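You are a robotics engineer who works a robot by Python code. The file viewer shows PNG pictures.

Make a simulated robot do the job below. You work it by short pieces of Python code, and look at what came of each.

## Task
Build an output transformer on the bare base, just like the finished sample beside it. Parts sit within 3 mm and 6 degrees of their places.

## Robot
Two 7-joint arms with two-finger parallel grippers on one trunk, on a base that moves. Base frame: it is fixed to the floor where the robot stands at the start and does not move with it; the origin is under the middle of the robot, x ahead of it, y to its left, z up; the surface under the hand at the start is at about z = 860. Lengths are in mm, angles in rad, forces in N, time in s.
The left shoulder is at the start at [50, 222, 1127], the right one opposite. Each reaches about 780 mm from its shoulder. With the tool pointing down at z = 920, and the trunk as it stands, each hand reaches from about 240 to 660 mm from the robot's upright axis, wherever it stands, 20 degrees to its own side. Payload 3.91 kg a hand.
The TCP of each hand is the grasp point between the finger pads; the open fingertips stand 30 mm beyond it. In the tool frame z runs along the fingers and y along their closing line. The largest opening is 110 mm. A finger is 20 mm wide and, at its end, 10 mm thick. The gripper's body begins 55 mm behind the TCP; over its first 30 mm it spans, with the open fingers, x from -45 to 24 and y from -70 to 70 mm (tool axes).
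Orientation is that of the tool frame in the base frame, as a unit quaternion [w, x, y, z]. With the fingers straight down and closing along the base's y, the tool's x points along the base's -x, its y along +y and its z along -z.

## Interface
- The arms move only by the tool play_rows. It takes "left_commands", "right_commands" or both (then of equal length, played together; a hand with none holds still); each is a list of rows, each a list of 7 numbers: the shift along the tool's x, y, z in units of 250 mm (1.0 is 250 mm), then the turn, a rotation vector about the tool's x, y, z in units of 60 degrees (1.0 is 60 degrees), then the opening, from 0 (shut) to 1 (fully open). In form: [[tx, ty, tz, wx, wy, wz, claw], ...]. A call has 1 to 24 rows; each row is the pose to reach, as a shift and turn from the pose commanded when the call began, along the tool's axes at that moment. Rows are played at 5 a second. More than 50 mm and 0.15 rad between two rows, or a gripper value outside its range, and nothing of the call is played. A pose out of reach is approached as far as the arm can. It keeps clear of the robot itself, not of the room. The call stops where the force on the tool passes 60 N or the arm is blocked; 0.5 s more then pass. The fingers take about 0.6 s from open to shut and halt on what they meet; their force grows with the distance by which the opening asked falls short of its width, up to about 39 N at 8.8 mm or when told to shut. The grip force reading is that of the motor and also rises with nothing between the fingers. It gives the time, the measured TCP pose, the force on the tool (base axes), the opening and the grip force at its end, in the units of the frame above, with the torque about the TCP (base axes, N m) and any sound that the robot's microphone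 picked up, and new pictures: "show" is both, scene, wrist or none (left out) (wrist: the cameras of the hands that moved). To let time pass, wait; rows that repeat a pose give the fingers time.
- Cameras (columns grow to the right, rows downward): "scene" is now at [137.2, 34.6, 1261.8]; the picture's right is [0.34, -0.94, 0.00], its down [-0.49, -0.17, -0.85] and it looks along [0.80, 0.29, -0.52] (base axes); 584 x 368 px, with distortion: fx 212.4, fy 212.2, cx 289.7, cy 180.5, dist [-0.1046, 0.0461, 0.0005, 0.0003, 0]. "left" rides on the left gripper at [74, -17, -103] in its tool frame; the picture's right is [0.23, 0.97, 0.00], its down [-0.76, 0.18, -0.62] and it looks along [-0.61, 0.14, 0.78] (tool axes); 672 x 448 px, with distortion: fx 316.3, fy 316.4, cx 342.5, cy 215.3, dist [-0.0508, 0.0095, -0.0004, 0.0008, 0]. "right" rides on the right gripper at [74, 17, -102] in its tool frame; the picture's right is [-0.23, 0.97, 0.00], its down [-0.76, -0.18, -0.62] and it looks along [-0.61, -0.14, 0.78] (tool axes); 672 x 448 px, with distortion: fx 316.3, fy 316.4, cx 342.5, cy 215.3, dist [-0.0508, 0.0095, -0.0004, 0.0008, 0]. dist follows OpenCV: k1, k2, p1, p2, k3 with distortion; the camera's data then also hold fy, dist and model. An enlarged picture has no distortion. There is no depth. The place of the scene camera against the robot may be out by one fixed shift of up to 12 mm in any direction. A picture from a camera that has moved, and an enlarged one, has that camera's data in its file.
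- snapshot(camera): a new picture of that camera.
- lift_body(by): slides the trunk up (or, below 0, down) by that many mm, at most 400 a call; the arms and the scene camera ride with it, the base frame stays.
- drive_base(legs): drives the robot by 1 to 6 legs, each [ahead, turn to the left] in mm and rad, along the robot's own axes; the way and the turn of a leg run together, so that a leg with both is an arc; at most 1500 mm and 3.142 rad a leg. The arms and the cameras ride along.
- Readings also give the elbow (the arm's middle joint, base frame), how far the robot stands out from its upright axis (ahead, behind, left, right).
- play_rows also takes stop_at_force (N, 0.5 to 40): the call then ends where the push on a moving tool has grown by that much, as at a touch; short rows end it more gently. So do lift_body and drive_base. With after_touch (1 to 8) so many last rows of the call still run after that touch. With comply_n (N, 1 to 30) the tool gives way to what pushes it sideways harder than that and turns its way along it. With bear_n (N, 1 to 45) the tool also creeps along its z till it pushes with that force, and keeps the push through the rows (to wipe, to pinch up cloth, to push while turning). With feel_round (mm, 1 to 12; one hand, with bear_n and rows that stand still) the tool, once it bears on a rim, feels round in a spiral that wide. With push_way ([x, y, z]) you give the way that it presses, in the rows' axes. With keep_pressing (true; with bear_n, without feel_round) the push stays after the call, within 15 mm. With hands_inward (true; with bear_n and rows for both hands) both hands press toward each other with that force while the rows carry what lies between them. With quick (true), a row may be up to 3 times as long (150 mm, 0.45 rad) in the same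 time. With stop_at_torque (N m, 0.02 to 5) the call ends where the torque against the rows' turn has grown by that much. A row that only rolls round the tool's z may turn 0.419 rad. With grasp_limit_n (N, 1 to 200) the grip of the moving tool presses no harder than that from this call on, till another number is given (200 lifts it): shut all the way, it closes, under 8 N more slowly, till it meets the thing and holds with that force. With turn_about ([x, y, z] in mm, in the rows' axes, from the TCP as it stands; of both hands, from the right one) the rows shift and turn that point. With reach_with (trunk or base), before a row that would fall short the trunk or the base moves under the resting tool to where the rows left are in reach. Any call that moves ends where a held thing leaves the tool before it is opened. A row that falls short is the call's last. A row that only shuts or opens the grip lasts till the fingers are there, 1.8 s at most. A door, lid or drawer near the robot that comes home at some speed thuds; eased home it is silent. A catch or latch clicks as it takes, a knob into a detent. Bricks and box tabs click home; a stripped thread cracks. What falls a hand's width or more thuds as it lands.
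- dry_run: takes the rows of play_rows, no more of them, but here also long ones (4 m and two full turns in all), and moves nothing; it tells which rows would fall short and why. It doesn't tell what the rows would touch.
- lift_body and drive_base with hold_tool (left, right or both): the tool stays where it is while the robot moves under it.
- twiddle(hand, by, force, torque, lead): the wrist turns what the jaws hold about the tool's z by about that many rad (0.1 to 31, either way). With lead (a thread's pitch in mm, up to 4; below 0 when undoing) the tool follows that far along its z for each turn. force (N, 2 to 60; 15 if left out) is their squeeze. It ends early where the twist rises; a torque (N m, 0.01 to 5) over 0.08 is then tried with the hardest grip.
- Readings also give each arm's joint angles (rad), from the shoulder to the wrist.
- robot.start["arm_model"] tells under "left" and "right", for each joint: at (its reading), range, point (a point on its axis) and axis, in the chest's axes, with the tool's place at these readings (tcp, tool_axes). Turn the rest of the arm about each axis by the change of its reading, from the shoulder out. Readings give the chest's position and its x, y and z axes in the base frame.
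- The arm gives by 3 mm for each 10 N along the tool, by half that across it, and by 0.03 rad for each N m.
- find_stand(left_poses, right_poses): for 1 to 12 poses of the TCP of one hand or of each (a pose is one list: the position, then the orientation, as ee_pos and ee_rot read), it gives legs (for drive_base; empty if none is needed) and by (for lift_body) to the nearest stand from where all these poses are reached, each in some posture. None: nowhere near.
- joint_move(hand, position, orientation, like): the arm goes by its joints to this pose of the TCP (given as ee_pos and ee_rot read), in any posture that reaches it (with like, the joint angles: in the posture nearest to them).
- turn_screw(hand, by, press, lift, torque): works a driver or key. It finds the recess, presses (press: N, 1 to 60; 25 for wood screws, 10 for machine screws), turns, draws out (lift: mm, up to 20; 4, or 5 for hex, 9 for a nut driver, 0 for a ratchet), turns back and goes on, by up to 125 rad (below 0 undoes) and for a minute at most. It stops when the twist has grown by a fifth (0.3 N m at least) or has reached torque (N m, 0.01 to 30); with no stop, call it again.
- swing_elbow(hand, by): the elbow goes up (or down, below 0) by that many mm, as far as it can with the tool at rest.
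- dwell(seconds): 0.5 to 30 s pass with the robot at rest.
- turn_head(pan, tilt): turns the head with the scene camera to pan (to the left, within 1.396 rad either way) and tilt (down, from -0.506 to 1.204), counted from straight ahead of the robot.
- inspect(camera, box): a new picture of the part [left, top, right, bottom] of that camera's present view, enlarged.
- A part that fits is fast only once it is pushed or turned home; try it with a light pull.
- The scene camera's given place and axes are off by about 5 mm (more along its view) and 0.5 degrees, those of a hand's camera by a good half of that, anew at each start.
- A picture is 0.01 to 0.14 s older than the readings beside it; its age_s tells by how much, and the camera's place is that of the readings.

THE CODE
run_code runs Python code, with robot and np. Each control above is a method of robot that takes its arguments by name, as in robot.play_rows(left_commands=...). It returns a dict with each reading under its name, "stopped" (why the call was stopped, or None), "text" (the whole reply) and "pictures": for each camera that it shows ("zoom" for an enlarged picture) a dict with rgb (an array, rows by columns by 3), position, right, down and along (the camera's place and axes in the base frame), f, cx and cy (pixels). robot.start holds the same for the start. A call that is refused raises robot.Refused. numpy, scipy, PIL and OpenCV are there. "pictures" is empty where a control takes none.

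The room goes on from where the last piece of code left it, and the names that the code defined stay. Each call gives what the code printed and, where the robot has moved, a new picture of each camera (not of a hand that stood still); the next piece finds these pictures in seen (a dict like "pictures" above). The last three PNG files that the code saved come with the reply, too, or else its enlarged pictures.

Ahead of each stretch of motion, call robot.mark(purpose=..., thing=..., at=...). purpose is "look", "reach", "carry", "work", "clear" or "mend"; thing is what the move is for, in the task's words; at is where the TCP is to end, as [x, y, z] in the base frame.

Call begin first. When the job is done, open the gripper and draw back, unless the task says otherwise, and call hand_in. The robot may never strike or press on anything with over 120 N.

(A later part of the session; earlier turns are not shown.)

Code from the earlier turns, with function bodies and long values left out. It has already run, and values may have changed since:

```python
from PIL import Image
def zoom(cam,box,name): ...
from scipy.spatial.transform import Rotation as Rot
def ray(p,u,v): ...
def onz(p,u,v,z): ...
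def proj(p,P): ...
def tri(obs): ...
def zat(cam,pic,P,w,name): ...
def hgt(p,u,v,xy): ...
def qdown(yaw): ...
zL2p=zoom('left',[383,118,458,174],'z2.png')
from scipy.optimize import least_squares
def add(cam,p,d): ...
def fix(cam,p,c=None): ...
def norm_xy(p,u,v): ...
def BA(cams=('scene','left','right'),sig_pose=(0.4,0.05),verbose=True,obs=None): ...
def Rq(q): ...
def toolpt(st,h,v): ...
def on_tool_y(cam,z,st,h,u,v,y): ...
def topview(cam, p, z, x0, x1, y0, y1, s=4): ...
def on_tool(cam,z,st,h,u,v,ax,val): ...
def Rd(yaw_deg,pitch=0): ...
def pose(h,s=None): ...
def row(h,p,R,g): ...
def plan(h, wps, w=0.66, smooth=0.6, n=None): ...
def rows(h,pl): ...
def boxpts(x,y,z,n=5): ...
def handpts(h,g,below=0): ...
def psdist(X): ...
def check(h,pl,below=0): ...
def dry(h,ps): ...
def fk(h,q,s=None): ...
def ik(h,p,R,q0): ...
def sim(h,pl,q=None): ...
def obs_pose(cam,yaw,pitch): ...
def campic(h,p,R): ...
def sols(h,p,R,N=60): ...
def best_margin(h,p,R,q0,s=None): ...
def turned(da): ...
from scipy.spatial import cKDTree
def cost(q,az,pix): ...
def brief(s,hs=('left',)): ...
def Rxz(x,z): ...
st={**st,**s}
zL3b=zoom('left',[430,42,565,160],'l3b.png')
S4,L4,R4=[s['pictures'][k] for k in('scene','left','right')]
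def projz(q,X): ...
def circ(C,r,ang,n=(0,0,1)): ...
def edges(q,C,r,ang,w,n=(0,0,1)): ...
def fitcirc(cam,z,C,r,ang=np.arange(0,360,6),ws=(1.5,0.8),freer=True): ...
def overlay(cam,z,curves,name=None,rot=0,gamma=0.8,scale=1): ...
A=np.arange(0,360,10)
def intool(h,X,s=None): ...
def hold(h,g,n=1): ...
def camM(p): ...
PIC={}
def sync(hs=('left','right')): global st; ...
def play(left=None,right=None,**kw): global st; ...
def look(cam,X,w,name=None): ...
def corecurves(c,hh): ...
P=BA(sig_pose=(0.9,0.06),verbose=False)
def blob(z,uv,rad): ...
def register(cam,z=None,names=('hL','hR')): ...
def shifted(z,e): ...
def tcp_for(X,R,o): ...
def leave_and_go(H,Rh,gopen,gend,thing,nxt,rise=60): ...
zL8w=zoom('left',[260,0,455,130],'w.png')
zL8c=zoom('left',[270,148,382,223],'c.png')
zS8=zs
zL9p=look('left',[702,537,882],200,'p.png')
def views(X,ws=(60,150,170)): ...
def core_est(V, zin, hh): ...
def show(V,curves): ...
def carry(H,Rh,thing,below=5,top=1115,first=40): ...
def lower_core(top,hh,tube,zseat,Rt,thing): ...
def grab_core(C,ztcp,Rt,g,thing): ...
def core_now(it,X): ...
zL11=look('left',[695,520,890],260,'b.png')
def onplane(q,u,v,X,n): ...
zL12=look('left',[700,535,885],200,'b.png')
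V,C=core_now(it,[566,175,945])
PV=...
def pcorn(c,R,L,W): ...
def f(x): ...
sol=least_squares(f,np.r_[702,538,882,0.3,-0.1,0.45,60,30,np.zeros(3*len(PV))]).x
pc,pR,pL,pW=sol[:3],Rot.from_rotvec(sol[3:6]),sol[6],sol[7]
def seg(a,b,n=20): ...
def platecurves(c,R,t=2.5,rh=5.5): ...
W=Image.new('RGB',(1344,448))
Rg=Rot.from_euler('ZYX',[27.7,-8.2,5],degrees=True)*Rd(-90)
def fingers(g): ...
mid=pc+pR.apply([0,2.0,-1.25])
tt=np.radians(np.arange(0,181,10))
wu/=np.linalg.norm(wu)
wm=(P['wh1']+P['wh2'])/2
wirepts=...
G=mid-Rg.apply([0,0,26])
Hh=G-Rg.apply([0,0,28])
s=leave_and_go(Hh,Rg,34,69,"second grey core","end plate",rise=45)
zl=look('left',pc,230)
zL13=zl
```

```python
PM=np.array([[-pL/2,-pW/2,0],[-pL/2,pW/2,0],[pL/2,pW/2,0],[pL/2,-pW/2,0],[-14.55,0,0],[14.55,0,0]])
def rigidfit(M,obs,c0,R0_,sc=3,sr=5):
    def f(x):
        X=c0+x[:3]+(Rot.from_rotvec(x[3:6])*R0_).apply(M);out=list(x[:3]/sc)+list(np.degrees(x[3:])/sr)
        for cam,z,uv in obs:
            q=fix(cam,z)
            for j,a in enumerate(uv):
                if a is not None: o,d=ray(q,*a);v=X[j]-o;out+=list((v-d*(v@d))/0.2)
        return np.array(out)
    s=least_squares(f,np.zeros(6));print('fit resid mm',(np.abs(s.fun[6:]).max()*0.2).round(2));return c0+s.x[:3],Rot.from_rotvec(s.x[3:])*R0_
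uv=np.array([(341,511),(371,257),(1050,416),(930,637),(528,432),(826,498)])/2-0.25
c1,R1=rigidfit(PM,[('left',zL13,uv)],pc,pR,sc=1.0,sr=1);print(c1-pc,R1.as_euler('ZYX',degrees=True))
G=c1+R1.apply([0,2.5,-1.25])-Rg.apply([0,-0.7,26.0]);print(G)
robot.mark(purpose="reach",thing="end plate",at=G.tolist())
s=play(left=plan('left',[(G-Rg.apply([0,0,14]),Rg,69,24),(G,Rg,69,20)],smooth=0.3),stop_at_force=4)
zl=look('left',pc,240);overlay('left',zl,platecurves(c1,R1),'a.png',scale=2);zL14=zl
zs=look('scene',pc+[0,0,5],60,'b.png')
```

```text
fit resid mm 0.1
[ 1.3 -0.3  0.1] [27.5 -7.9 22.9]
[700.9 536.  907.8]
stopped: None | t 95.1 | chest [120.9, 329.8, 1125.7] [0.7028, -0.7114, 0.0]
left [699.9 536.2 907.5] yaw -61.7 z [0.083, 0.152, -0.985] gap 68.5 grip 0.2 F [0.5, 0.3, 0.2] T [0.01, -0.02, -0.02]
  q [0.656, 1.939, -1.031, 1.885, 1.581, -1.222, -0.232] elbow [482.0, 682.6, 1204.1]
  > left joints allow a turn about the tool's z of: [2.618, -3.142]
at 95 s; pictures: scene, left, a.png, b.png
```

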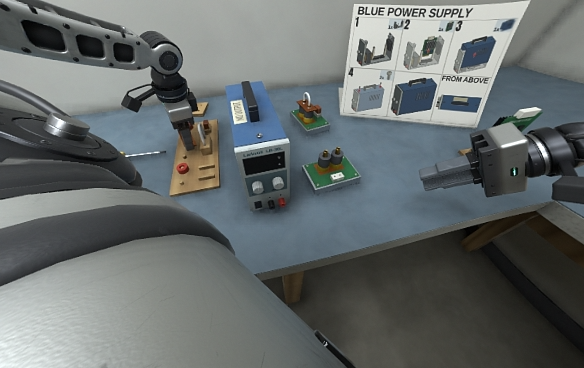

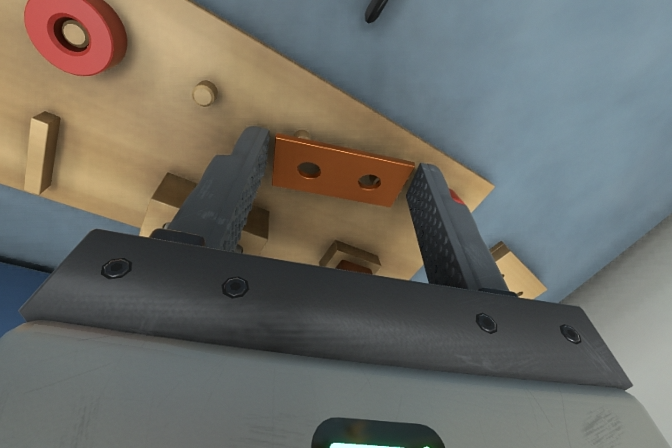

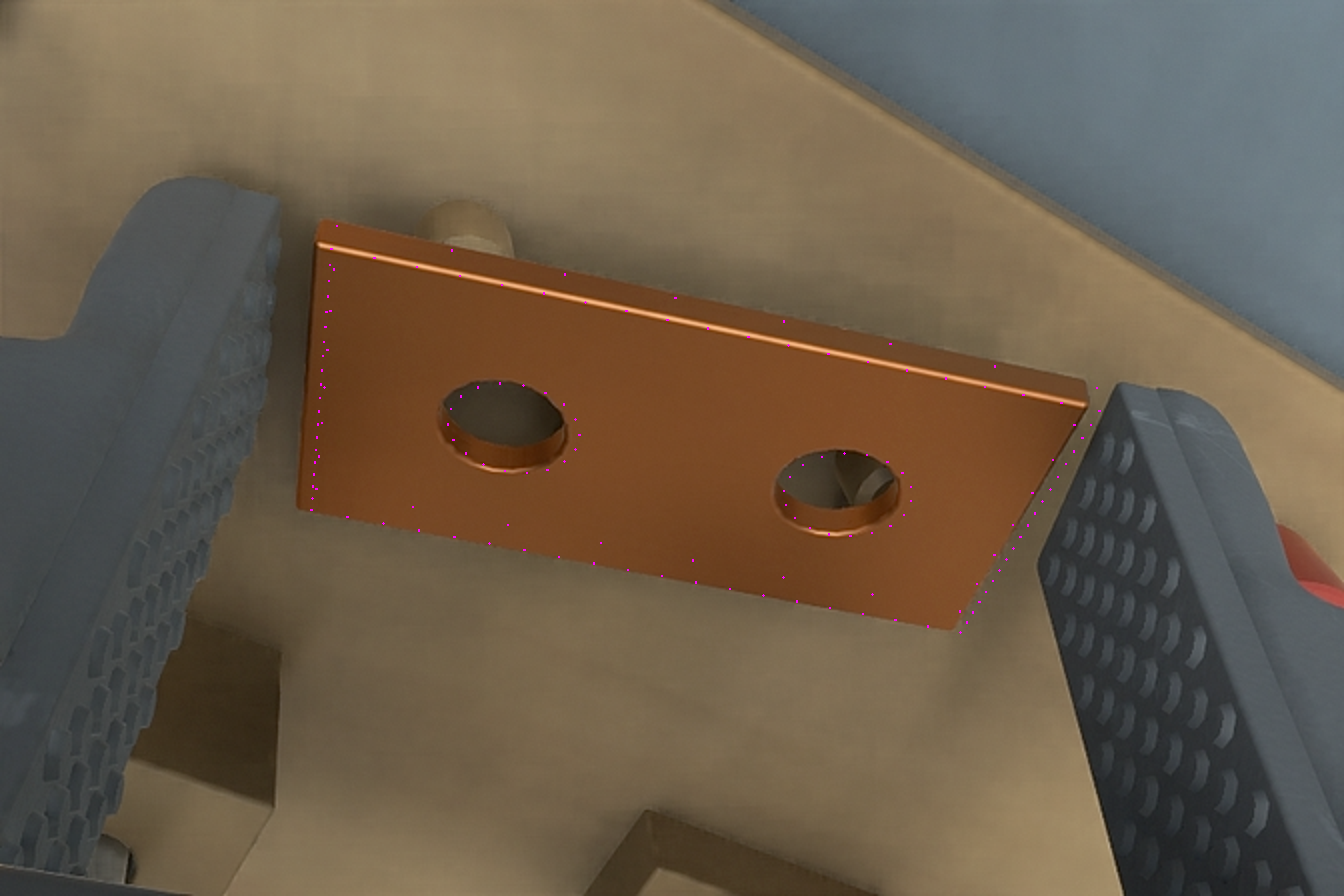

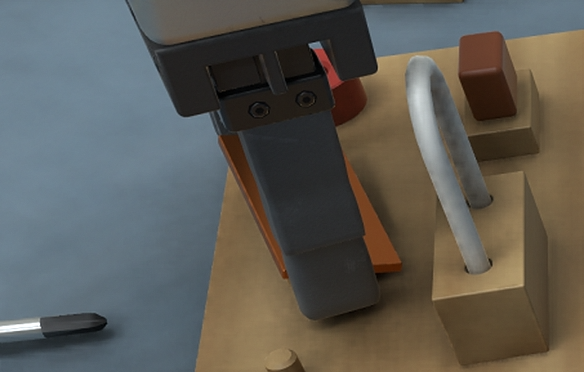

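```python
s=play(left=hold('left',0,3),grasp_limit_n=22)
zl=zoom('left',[225,90,465,250],'a.png');zL15=zl
overlay('left',zl,[],'a.png',scale=2)
zs=look('scene',pc+[0,0,5],60,'b.png')
```

```text
stopped: None | t 96.3 | chest [120.9, 329.7, 1125.7] [0.7028, -0.7114, 0.0]
left [699.8 536.3 907.5] yaw -61.7 z [0.083, 0.151, -0.985] gap 61.0 grip 18.4 F [0.8, 0.1, -0.2] T [-0.02, 0.01, 0.03]
  q [0.658, 1.939, -1.031, 1.887, 1.583, -1.222, -0.232] elbow [482.0, 682.6, 1204.1]
  > left_mean force: [-0.04, -0.13, 0.1]
  > right_mean force: [-0.13, -0.17, 0.06]
  > left joints allow a turn about the tool's z of: [2.618, -3.142]
at 96 s; pictures: scene, left, a.png, b.png
```

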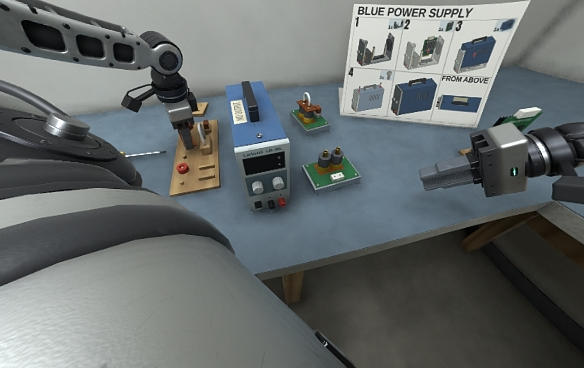

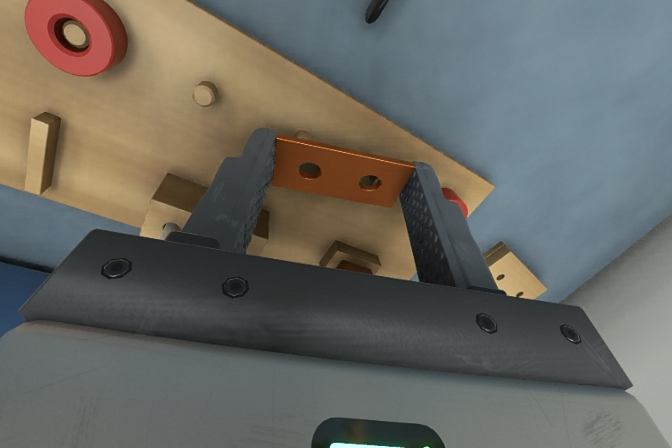

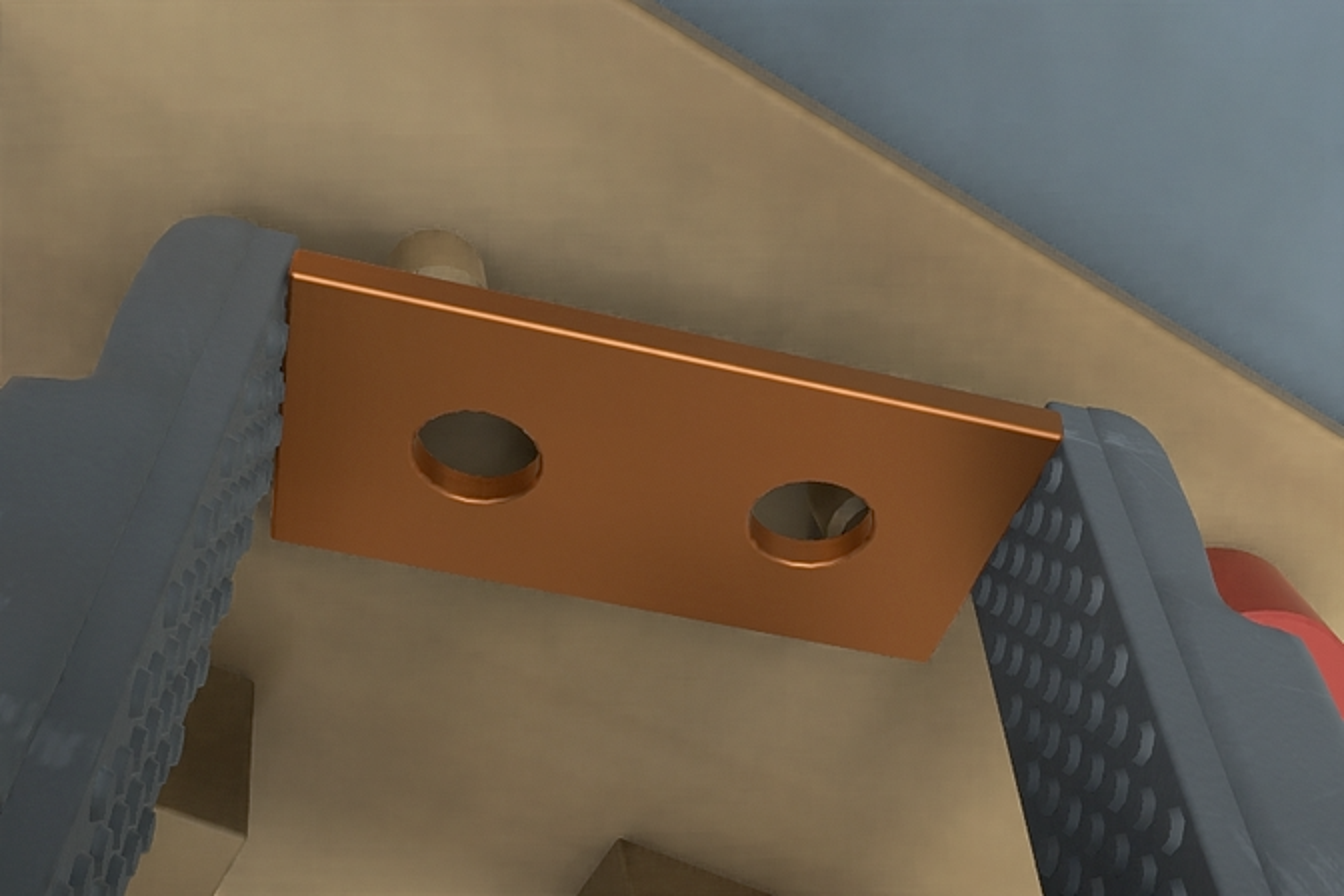

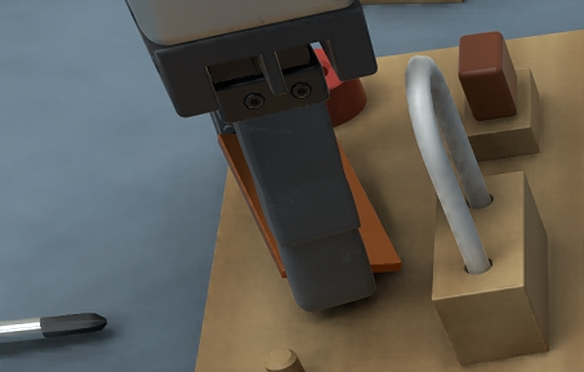

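```python
uv=np.array([(273,538),(291,274),(1063,438),(929,661),(477,456),(812,524)])/2-0.25
c2,R2_=rigidfit(PM,[('left',zL15,uv)],c1,R1,sc=1.5,sr=1)
p0,R0_=pose('left');pin=(R0_.inv().apply(c2-p0),R0_.inv()*R2_);print(pin[0],pin[1].as_matrix().T.round(3).tolist())
print(proj(fix('right',R4),[[558,182,1044]]))
Ra=Rd(14.25);H=np.array([556,182,1068.])
w=[(p0+[0,0,20],R0_,0,40),([p0[0],p0[1]+2,990],R0_,0,160),([p0[0]-6,p0[1]-4,1115],Rd(-48),0,220),([H[0],H[1]+2,1115],Ra,0,220),(H,Ra,0,120)]
pl=plan('left',w,w=0.68);check('left',pl,below=4);dry('left',pl[:24])
if len(pl)>24: pl=plan('left',w,n=24)
robot.mark(purpose="carry",thing="end plate",at=H.tolist())
s=play(left=pl)
X=toolpt(st,'left',pin[0])
zr=look('right',X,130);overlay('right',zr,[],'a.png',90,gamma=0.6,scale=2)
zl=zoom('left',[225,90,465,250],'b.png');overlay('left',zl,platecurves(X,pose('left')[1]*pin[1]),'b.png')
```

```text
fit resid mm 0.12
[-3.3 -0.7 24.7] [[0.004, 1.0, 0.002], [0.955, -0.003, -0.297], [-0.297, 0.003, -0.955]]
[[627.5 121.3]]
left 21 rows; least gap to supply 31 at row 13
every row is in reach
stopped: None | t 101.0 | chest [120.9, 329.7, 1126.5] [0.7028, -0.7114, 0.0]
left [ 556.6  182.8 1070.1] yaw 14.3 z [-0.003, -0.009, -1.0] gap 61.0 grip 19.3 F [-0.3, -0.6, 0.5] T [0.01, 0.03, -0.04]
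  q [-0.705, 2.395, 0.899, 1.854, 2.149, -1.408, 1.89] elbow [562.0, 470.5, 1295.6]
  > left joints allow a turn about the tool's z of: [5.061, -1.222]
at 101 s; pictures: scene, left, a.png, b.png
```

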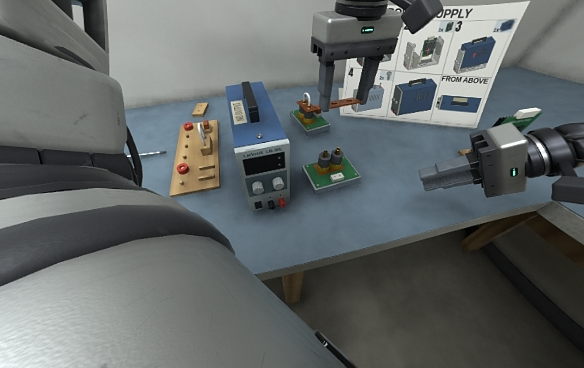

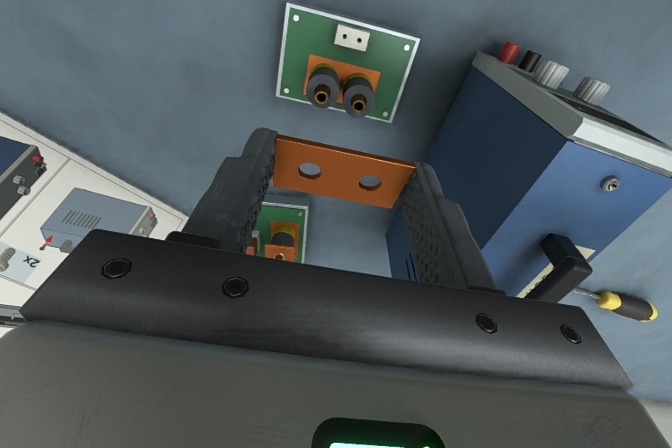

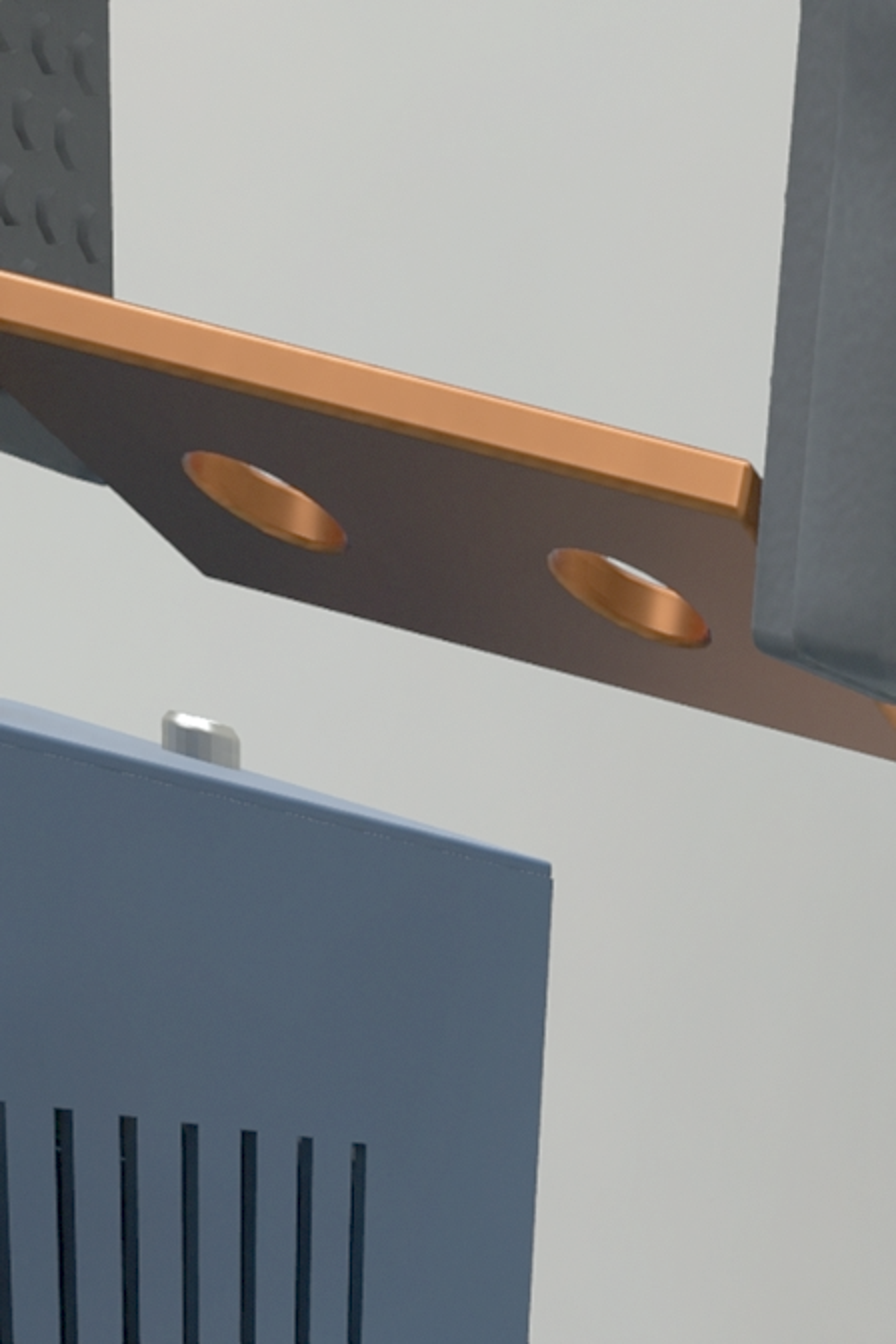

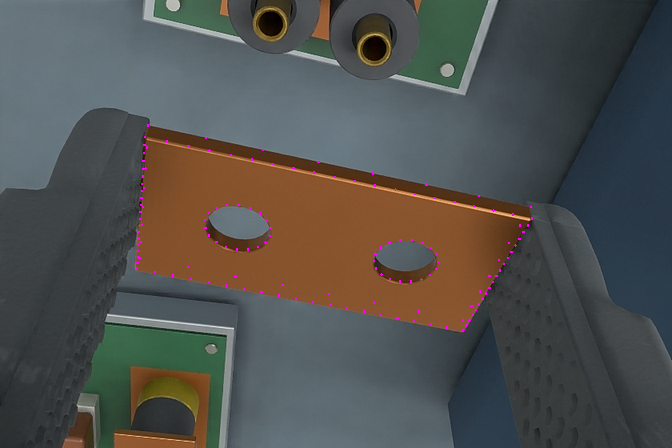

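```python
zb=look('scene',[680,510,880],110,'d.png')
tm=(P['tL']+P['tR'])/2;d_=P['tL']-P['tR'];ta=np.degrees(np.arctan2(d_[1],d_[0]));print(tm,ta)
zl=look('left',tm-[0,0,20],150);e=register('left')
for k in('tL','tR'): print(fitcirc('left',shifted(zl,e),P[k],4.75,ws=(.8,.5))[0].round(2).tolist(),P[k].round(2).tolist())
Rp=Rot.from_euler('z',ta,degrees=True);Rt=Rp*pin[1].inv()
H=tcp_for(tm+[0,0,9],Rt,pin[0]);print(H)
pl=plan('left',[(H+[0,0,35],Rt,0,110),(H,Rt,0,60)]);check('left',pl);dry('left',pl+[(H-[0,0,20],Rt,0)])
robot.mark(purpose="carry",thing="end plate",at=H.tolist())
s=play(left=pl)
V=views(tm+[0,0,5],(60,150,230));e=V['left']['position']-PIC['left']['position']
X=toolpt(st,'left',pin[0])+e;Rn=pose('left')[1]*pin[1];print(X-tm,Rn.as_euler('ZYX',degrees=True))
show(V,platecurves(X,Rn))
W=Image.new('RGB',(1168,372));W.paste(Image.open('b.png'),(0,0));W.paste(Image.fromarray(zb['rgb']),(584,0));W.save('b.png')
```

```text
[563.5 183.7 931.1] 104.25012778167009
left shift [[0.12, 0.7, 0.09], [0.16, 0.83, 0.08]]
[560.26, 197.67, 931.05] [559.93, 197.76, 931.05]
[567.39, 169.36, 931.09] [567.09, 169.57, 931.09]
[553.2 181.7 962.7]
left 10 rows; least gap to supply 46 at row 10
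every row is in reach
stopped: None | t 103.1 | chest [120.9, 329.7, 1125.7] [0.7028, -0.7114, -0.0001]
left [553.  181.1 962.9] yaw 13.9 z [0.291, 0.077, -0.954] gap 61.0 grip 19.0 F [0.2, 0.0, 0.1] T [0.03, 0.0, 0.02]
  q [-0.915, 2.517, 0.852, 2.051, 1.686, -1.292, 2.274] elbow [573.9, 417.1, 1266.0]
  > left joints allow a turn about the tool's z of: [5.236, -0.698]
scene shift [[-0.34, -0.02, -0.29], [-0.24, -0.08, -0.18]]
right shift [[-0.27, 0.55, 0.51], [-0.17, 0.64, 0.7]]
left shift [[0.28, 0.68, 0.31], [0.34, 0.82, 0.31]]
[0.3 0.2 9.6] [104.2  -0.1  -0.3]
at 103 s; pictures: scene, left, a.png, c.png, b.png
```

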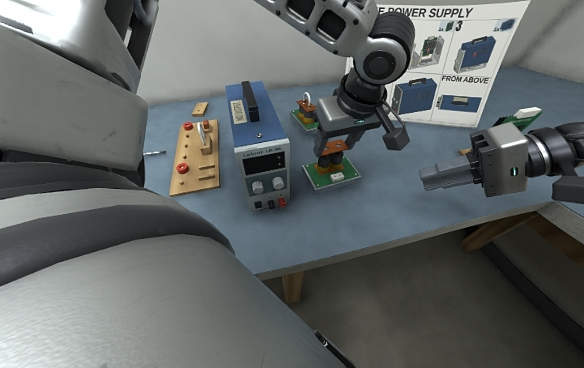

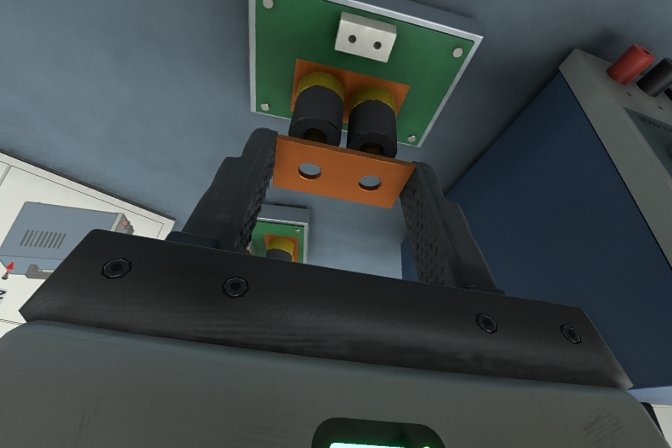

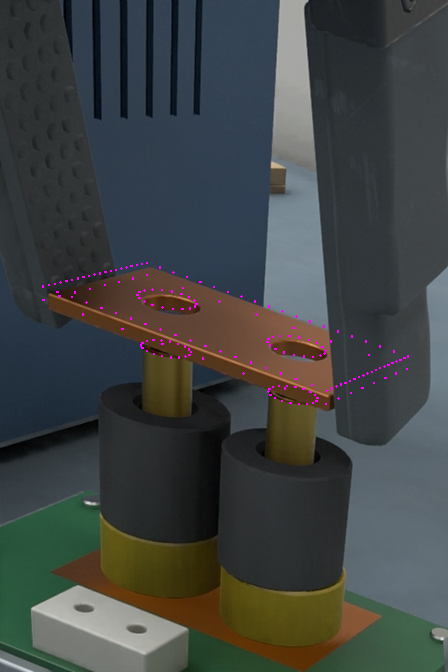

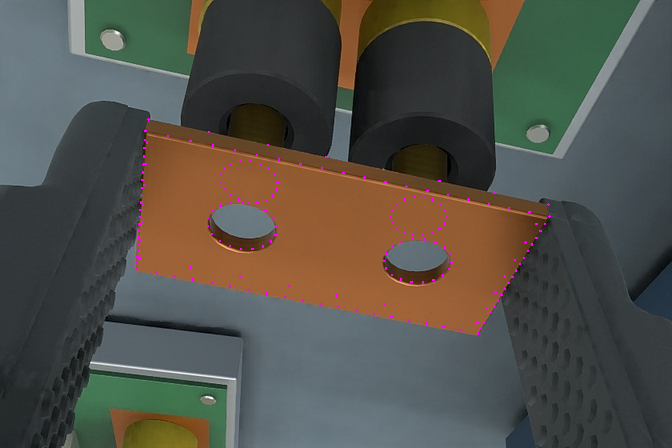

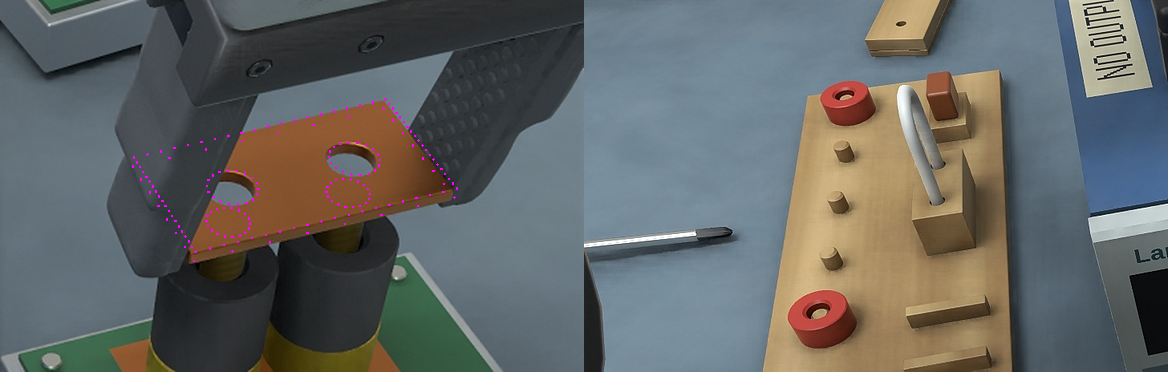

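```python
ur=lambda x,y:(671-y,x)
ob=[('right',V['right'],[None,ur(331,398),ur(49,295),ur(152,268),ur(300,350),ur(171.5,304)]),('scene',V['scene'],[(383,100),(455,189),(192,253),None,(351,160),None])]
X2,Rn2=rigidfit(PM,ob,X,Rn,sc=3,sr=2);print((X2-tm).round(2).tolist(),Rn2.as_euler('ZYX',degrees=True))
zr=shifted(look('right',tm+[0,0,2],112),register('right'));zs=shifted(look('scene',tm+[0,0,5],44),register('scene'))
tb=[circ(P[k]-[0,0,dz],4.75,A[::2]) for k in('tL','tR') for dz in(0,8)]
overlay('right',zr,platecurves(X2,Rn2)+tb,None,90,scale=2).crop((0,350,896,1000)).save('a.png');overlay('scene',zs,platecurves(X2,Rn2)+tb,'b.png',scale=2)
```

```text
fit resid mm 0.33
[1.56, 0.3, 8.19] [104.    0.1  -1.1]
right shift [[-0.25, 0.54, 0.51], [-0.16, 0.63, 0.69]]
scene shift [[-0.34, -0.02, -0.29], [-0.24, -0.08, -0.18]]
at 103 s; pictures: a.png, b.png
```

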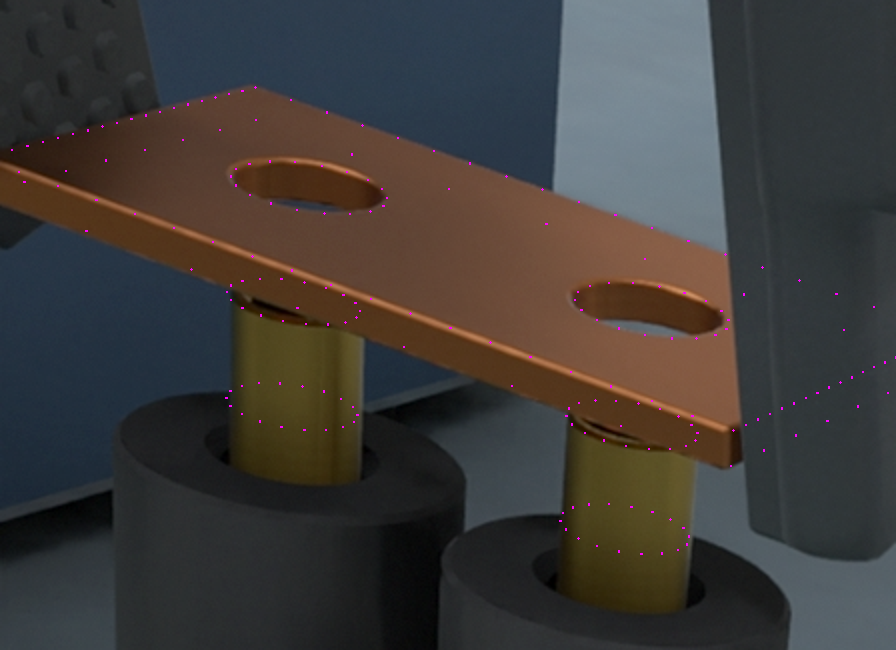

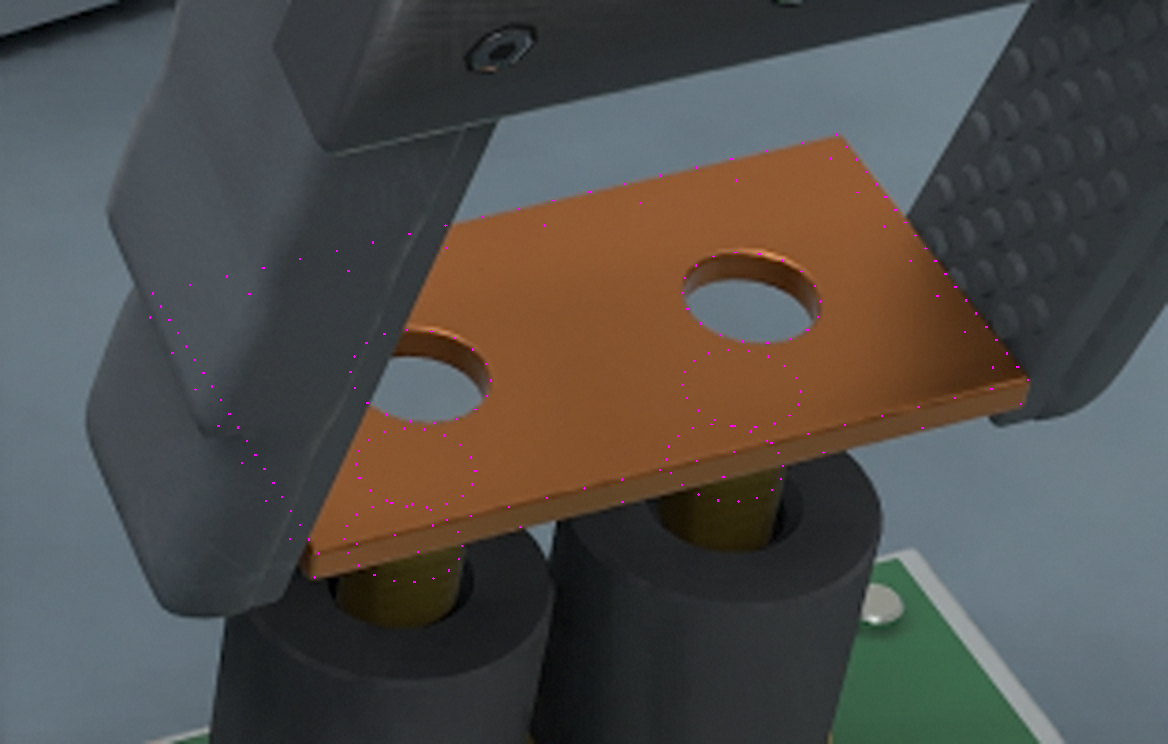

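```python
p0,R0_=pose('left');a=p0+[-1.3,-0.4,-3.5];b=p0+[-1.3,-0.4,-17.7]
robot.mark(purpose="carry",thing="end plate",at=b.tolist())
s=play(left=plan('left',[(a,R0_,0,6),(a-[0,0,5],R0_,0,5),(b,R0_,0,9)],smooth=0.2),stop_at_force=3,comply_n=2)
zr=look('right',tm-[0,0,10],140);overlay('right',zr,[],'a.png',90);zs=look('scene',tm-[0,0,10],56,'b.png')
```

```text
stopped: None | t 106.3 | chest [120.7, 329.8, 1125.7] [0.7028, -0.7114, 0.0002]
left [551.9 180.9 945. ] yaw 14.0 z [0.289, 0.079, -0.954] gap 61.0 grip 19.0 F [-0.3, 0.1, 1.9] T [0.02, 0.0, -0.07]
  q [-0.948, 2.532, 0.831, 2.054, 1.649, -1.258, 2.306] elbow [574.8, 412.3, 1263.4]
  > left joints allow a turn about the tool's z of: [5.236, -0.698]
at 106 s; pictures: scene, left, a.png, b.png
```

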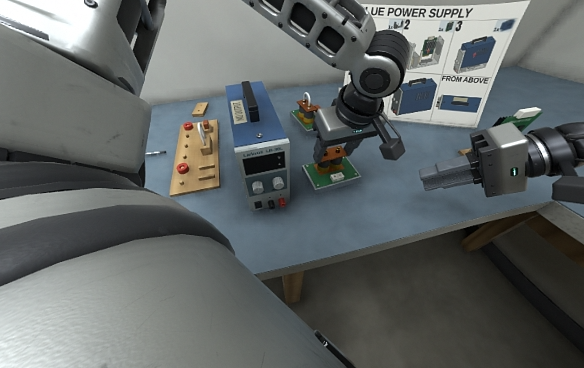

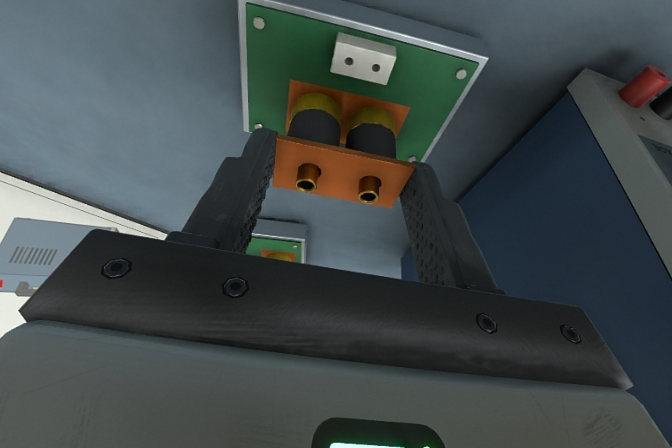

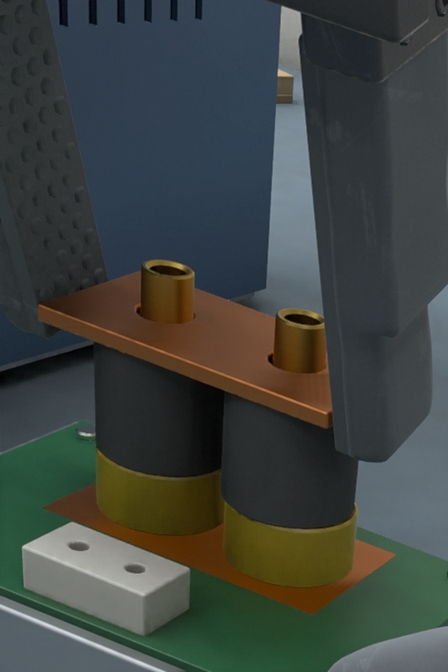

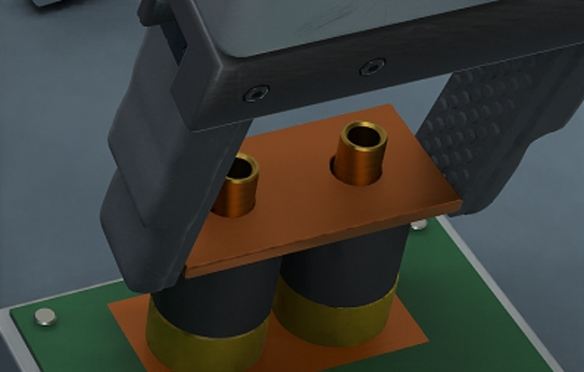

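```python
wa=np.degrees(np.arctan2(wu[1],wu[0]));print(wm,wa)
p0,R0_=pose('left')
robot.mark(purpose="clear",thing="end plate",at=p0.tolist())
play(left=hold('left',70))
p0,R0_=pose('left');Rw=Rd(9);H=np.array([wm[0],wm[1],990.])
w=[(p0+[0,0,35],R0_,70,90),([p0[0],p0[1],1112],Rd(13),50,220),([H[0]-8,H[1]+2,1112],Rw,20,220),(H+[0,0,30],Rw,20,200),(H,Rw,20,100)]
pl=plan('left',w);check('left',pl)
robot.mark(purpose="reach",thing="wire loop",at=H.tolist())
s=play(left=pl)
def wirecl(top,R,Lw=78):
    t=np.radians(np.arange(0,181,12));arc=np.c_[14.55*np.cos(t),0*t,-17.55+14.55*np.sin(t)]
    return top+R.apply(np.vstack([seg([14.55,0,-Lw],[14.55,0,-17.55],12),arc,seg([-14.55,0,-17.55],[-14.55,0,-Lw],12)]))
def outline(cam,z,cl,r=3):
    q=fix(cam,z);t=np.gradient(cl,axis=0);n=np.cross(t,cl-q['position']);n/=np.linalg.norm(n,axis=1)[:,None]+1e-9;return [cl+n*r,cl-n*r]
wt=np.array([wm[0],wm[1],948.]);wR=Rot.from_euler('z',9,degrees=True)
zl=look('left',wt-[0,0,25],190);zs=look('scene',wt-[0,0,15],70)
overlay('left',zl,outline('left',zl,wirecl(wt,wR,54)),'a.png');overlay('scene',zs,outline('scene',zs,wirecl(wt,wR,54)),'b.png')
zr=look('right',tm-[0,0,20],160);zr2=look('right',[765,208,920],112)
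W=Image.new('RGB',(896,672));W.paste(overlay('right',zr,[],None,90),(0,0));W.paste(overlay('right',zr2,[],None,90),(448,0));W.save('c.png')
```

```text
[667.7 478.9 893.5] 8.467023133479977
stopped: None | t 106.9 | chest [120.9, 329.8, 1125.6] [0.7028, -0.7114, 0.0]
left [551.4 181.  944.4] yaw 13.8 z [0.29, 0.079, -0.954] gap 69.7 grip 0.1 F [-0.3, -0.2, 0.8] T [0.01, 0.02, -0.01]
  q [-0.949, 2.532, 0.829, 2.056, 1.646, -1.255, 2.307] elbow [578.6, 409.5, 1260.8]
  > left_mean force: [-0.32, -0.21, 0.6]
  > right_mean force: [0.05, -0.02, 0.2]
  > left joints allow a turn about the tool's z of: [5.236, -0.698]
left 20 rows; least gap to supply 31 at row 20
stopped: None | t 111.8 | chest [119.9, 329.6, 1125.9] [0.7028, -0.7114, 0.0]
left [668.  481.  988.8] yaw 8.8 z [-0.0, -0.004, -1.0] gap 19.1 grip 0.2 F [0.0, -0.3, -0.1] T [0.03, 0.01, -0.01]
  q [0.771, 1.965, -0.822, 1.958, 1.829, -1.454, 1.035] elbow [470.5, 690.0, 1207.1]
  > left joints allow a turn about the tool's z of: [4.014, -2.443]
at 112 s; pictures: scene, left, a.png, b.png, c.png
```

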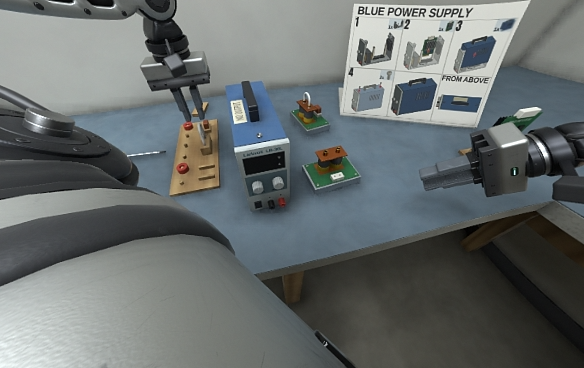

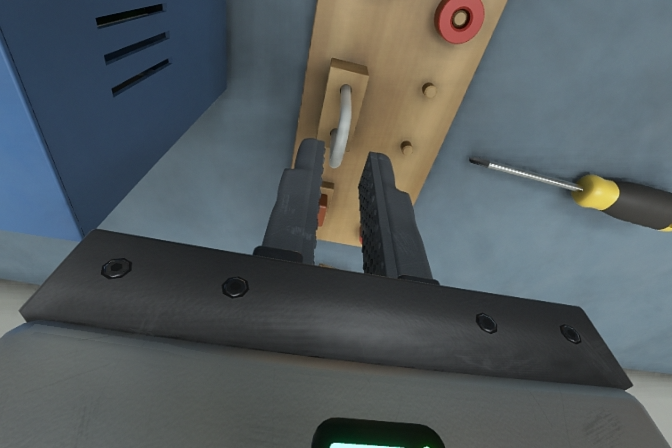

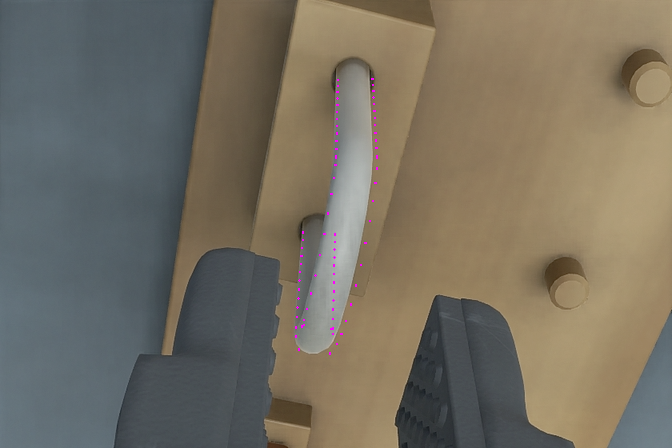

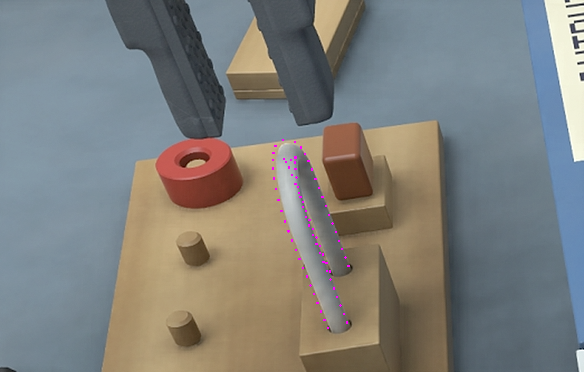

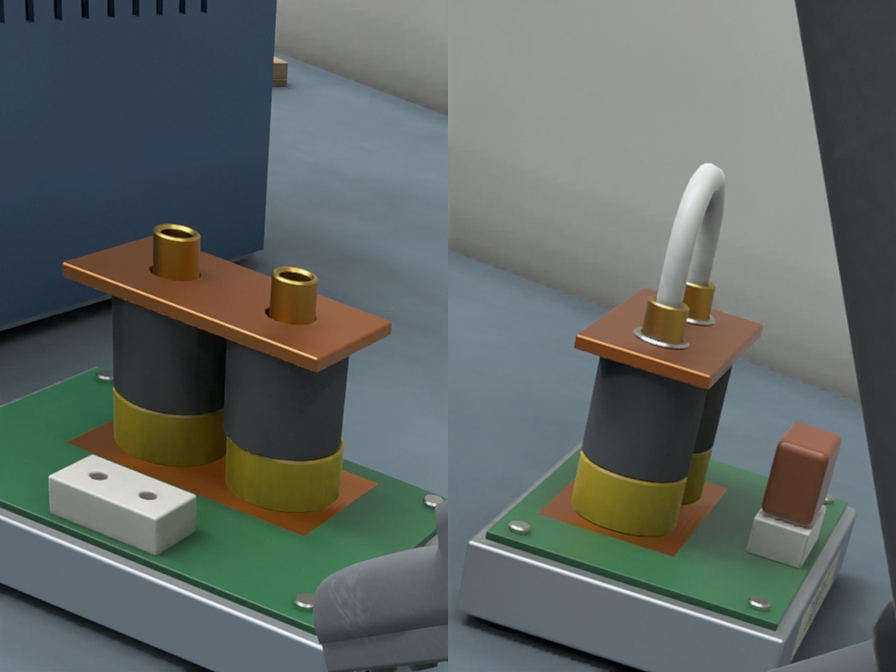

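```python
zRs=zr2
tgt=np.array([667.8,478.9,963.])
robot.mark(purpose="reach",thing="wire loop",at=tgt.tolist())
s=play(left=plan('left',[(tgt+[0,0,14],Rw,19,40),(tgt,Rw,19,35)],smooth=0.4))
zl=look('left',wt-[0,0,25],220);zs=look('scene',wt-[0,0,15],70)
overlay('left',zl,outline('left',zl,wirecl(wt,wR,54)),'a.png');overlay('scene',zs,outline('scene',zs,wirecl(wt,wR,54)),'b.png');print(intool('left',wt))
```

```text
stopped: None | t 113.3 | chest [119.9, 329.5, 1125.9] [0.7028, -0.7114, 0.0]
left [666.8 477.7 964.4] yaw 9.4 z [0.0, 0.005, -1.0] gap 19.1 grip 0.0 F [0.5, -0.6, 0.6] T [-0.03, -0.01, 0.01]
  q [0.747, 1.948, -0.876, 1.976, 1.785, -1.384, 1.066] elbow [478.6, 690.1, 1202.0]
  > left joints allow a turn about the tool's z of: [4.014, -1.92]
[-1.   1.  16.4]
at 113 s; pictures: scene, left, a.png, b.png
```

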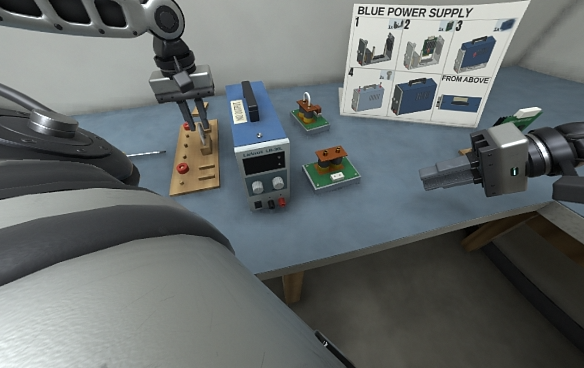

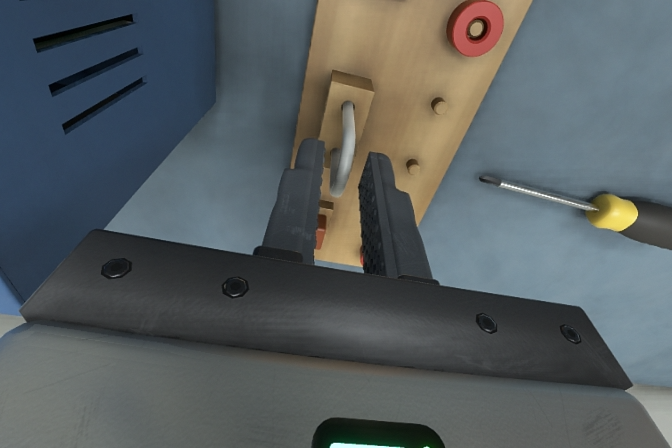

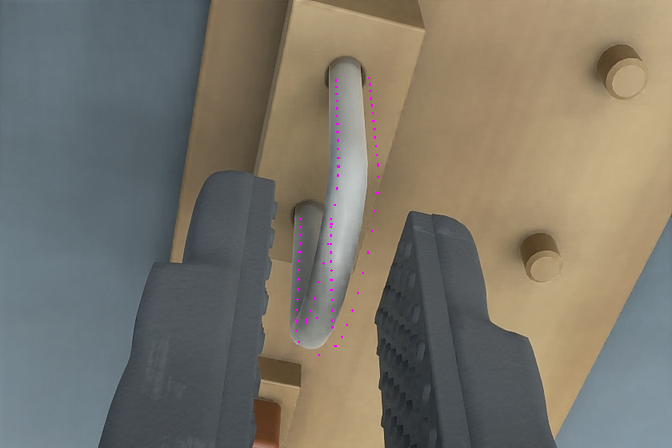

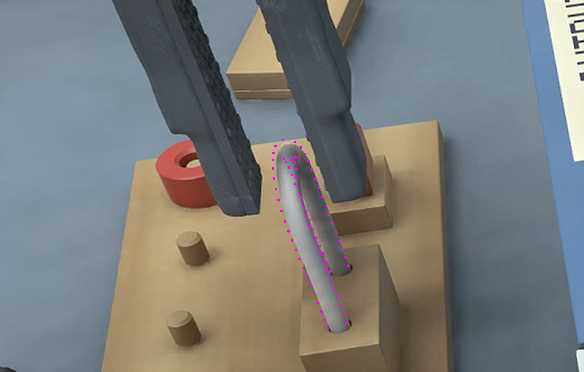

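```python
s=play(left=hold('left',0,3),grasp_limit_n=35)
zl=look('left',wt-[0,0,25],220,'c.png')
assert 2.5<st['left_finger_gap']<8
p0,R0_=pose('left')
robot.mark(purpose="carry",thing="wire loop",at=(p0+[0,0,36]).tolist())
s=play(left=plan('left',[(p0+[0,0,36],R0_,0,25)],smooth=0.4),stop_at_force=8,comply_n=2)
wt2=wt+[0,0,35]
zl=look('left',wt2-[0,0,25],220,'a.png');zs=look('scene',wt2-[0,0,40],70)
overlay('scene',zs,outline('scene',zs,wirecl(toolpt(st,'left',[-1,0,16.4]),wR,78)),'b.png')
```

```text
stopped: None | t 114.5 | chest [119.9, 329.6, 1125.9] [0.7028, -0.7114, 0.0]
left [666.7 477.2 964.3] yaw 9.4 z [-0.0, 0.006, -1.0] gap 4.7 grip 38.9 F [-0.6, 0.6, 0.1] T [0.01, -0.03, -0.01]
  q [0.745, 1.946, -0.874, 1.977, 1.785, -1.384, 1.068] elbow [477.7, 690.3, 1204.5]
  > left_mean force: [-0.22, 0.38, 0.03]
  > right_mean force: [0.02, -0.18, -0.1]
  > left joints allow a turn about the tool's z of: [4.014, -1.92]
stopped: None | t 116.9 | chest [119.9, 329.5, 1125.9] [0.7028, -0.7114, 0.0]
left [ 667.2  477.8 1000.8] yaw 9.4 z [0.002, 0.005, -1.0] gap 4.7 grip 39.3 F [0.3, 0.2, 0.3] T [-0.01, 0.0, -0.02]
  q [0.763, 1.96, -0.775, 1.957, 1.836, -1.496, 1.059] elbow [471.4, 683.8, 1208.1]
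  > left joints allow a turn about the tool's z of: [4.014, -2.443]
at 117 s; pictures: scene, left, c.png, a.png, b.png
```

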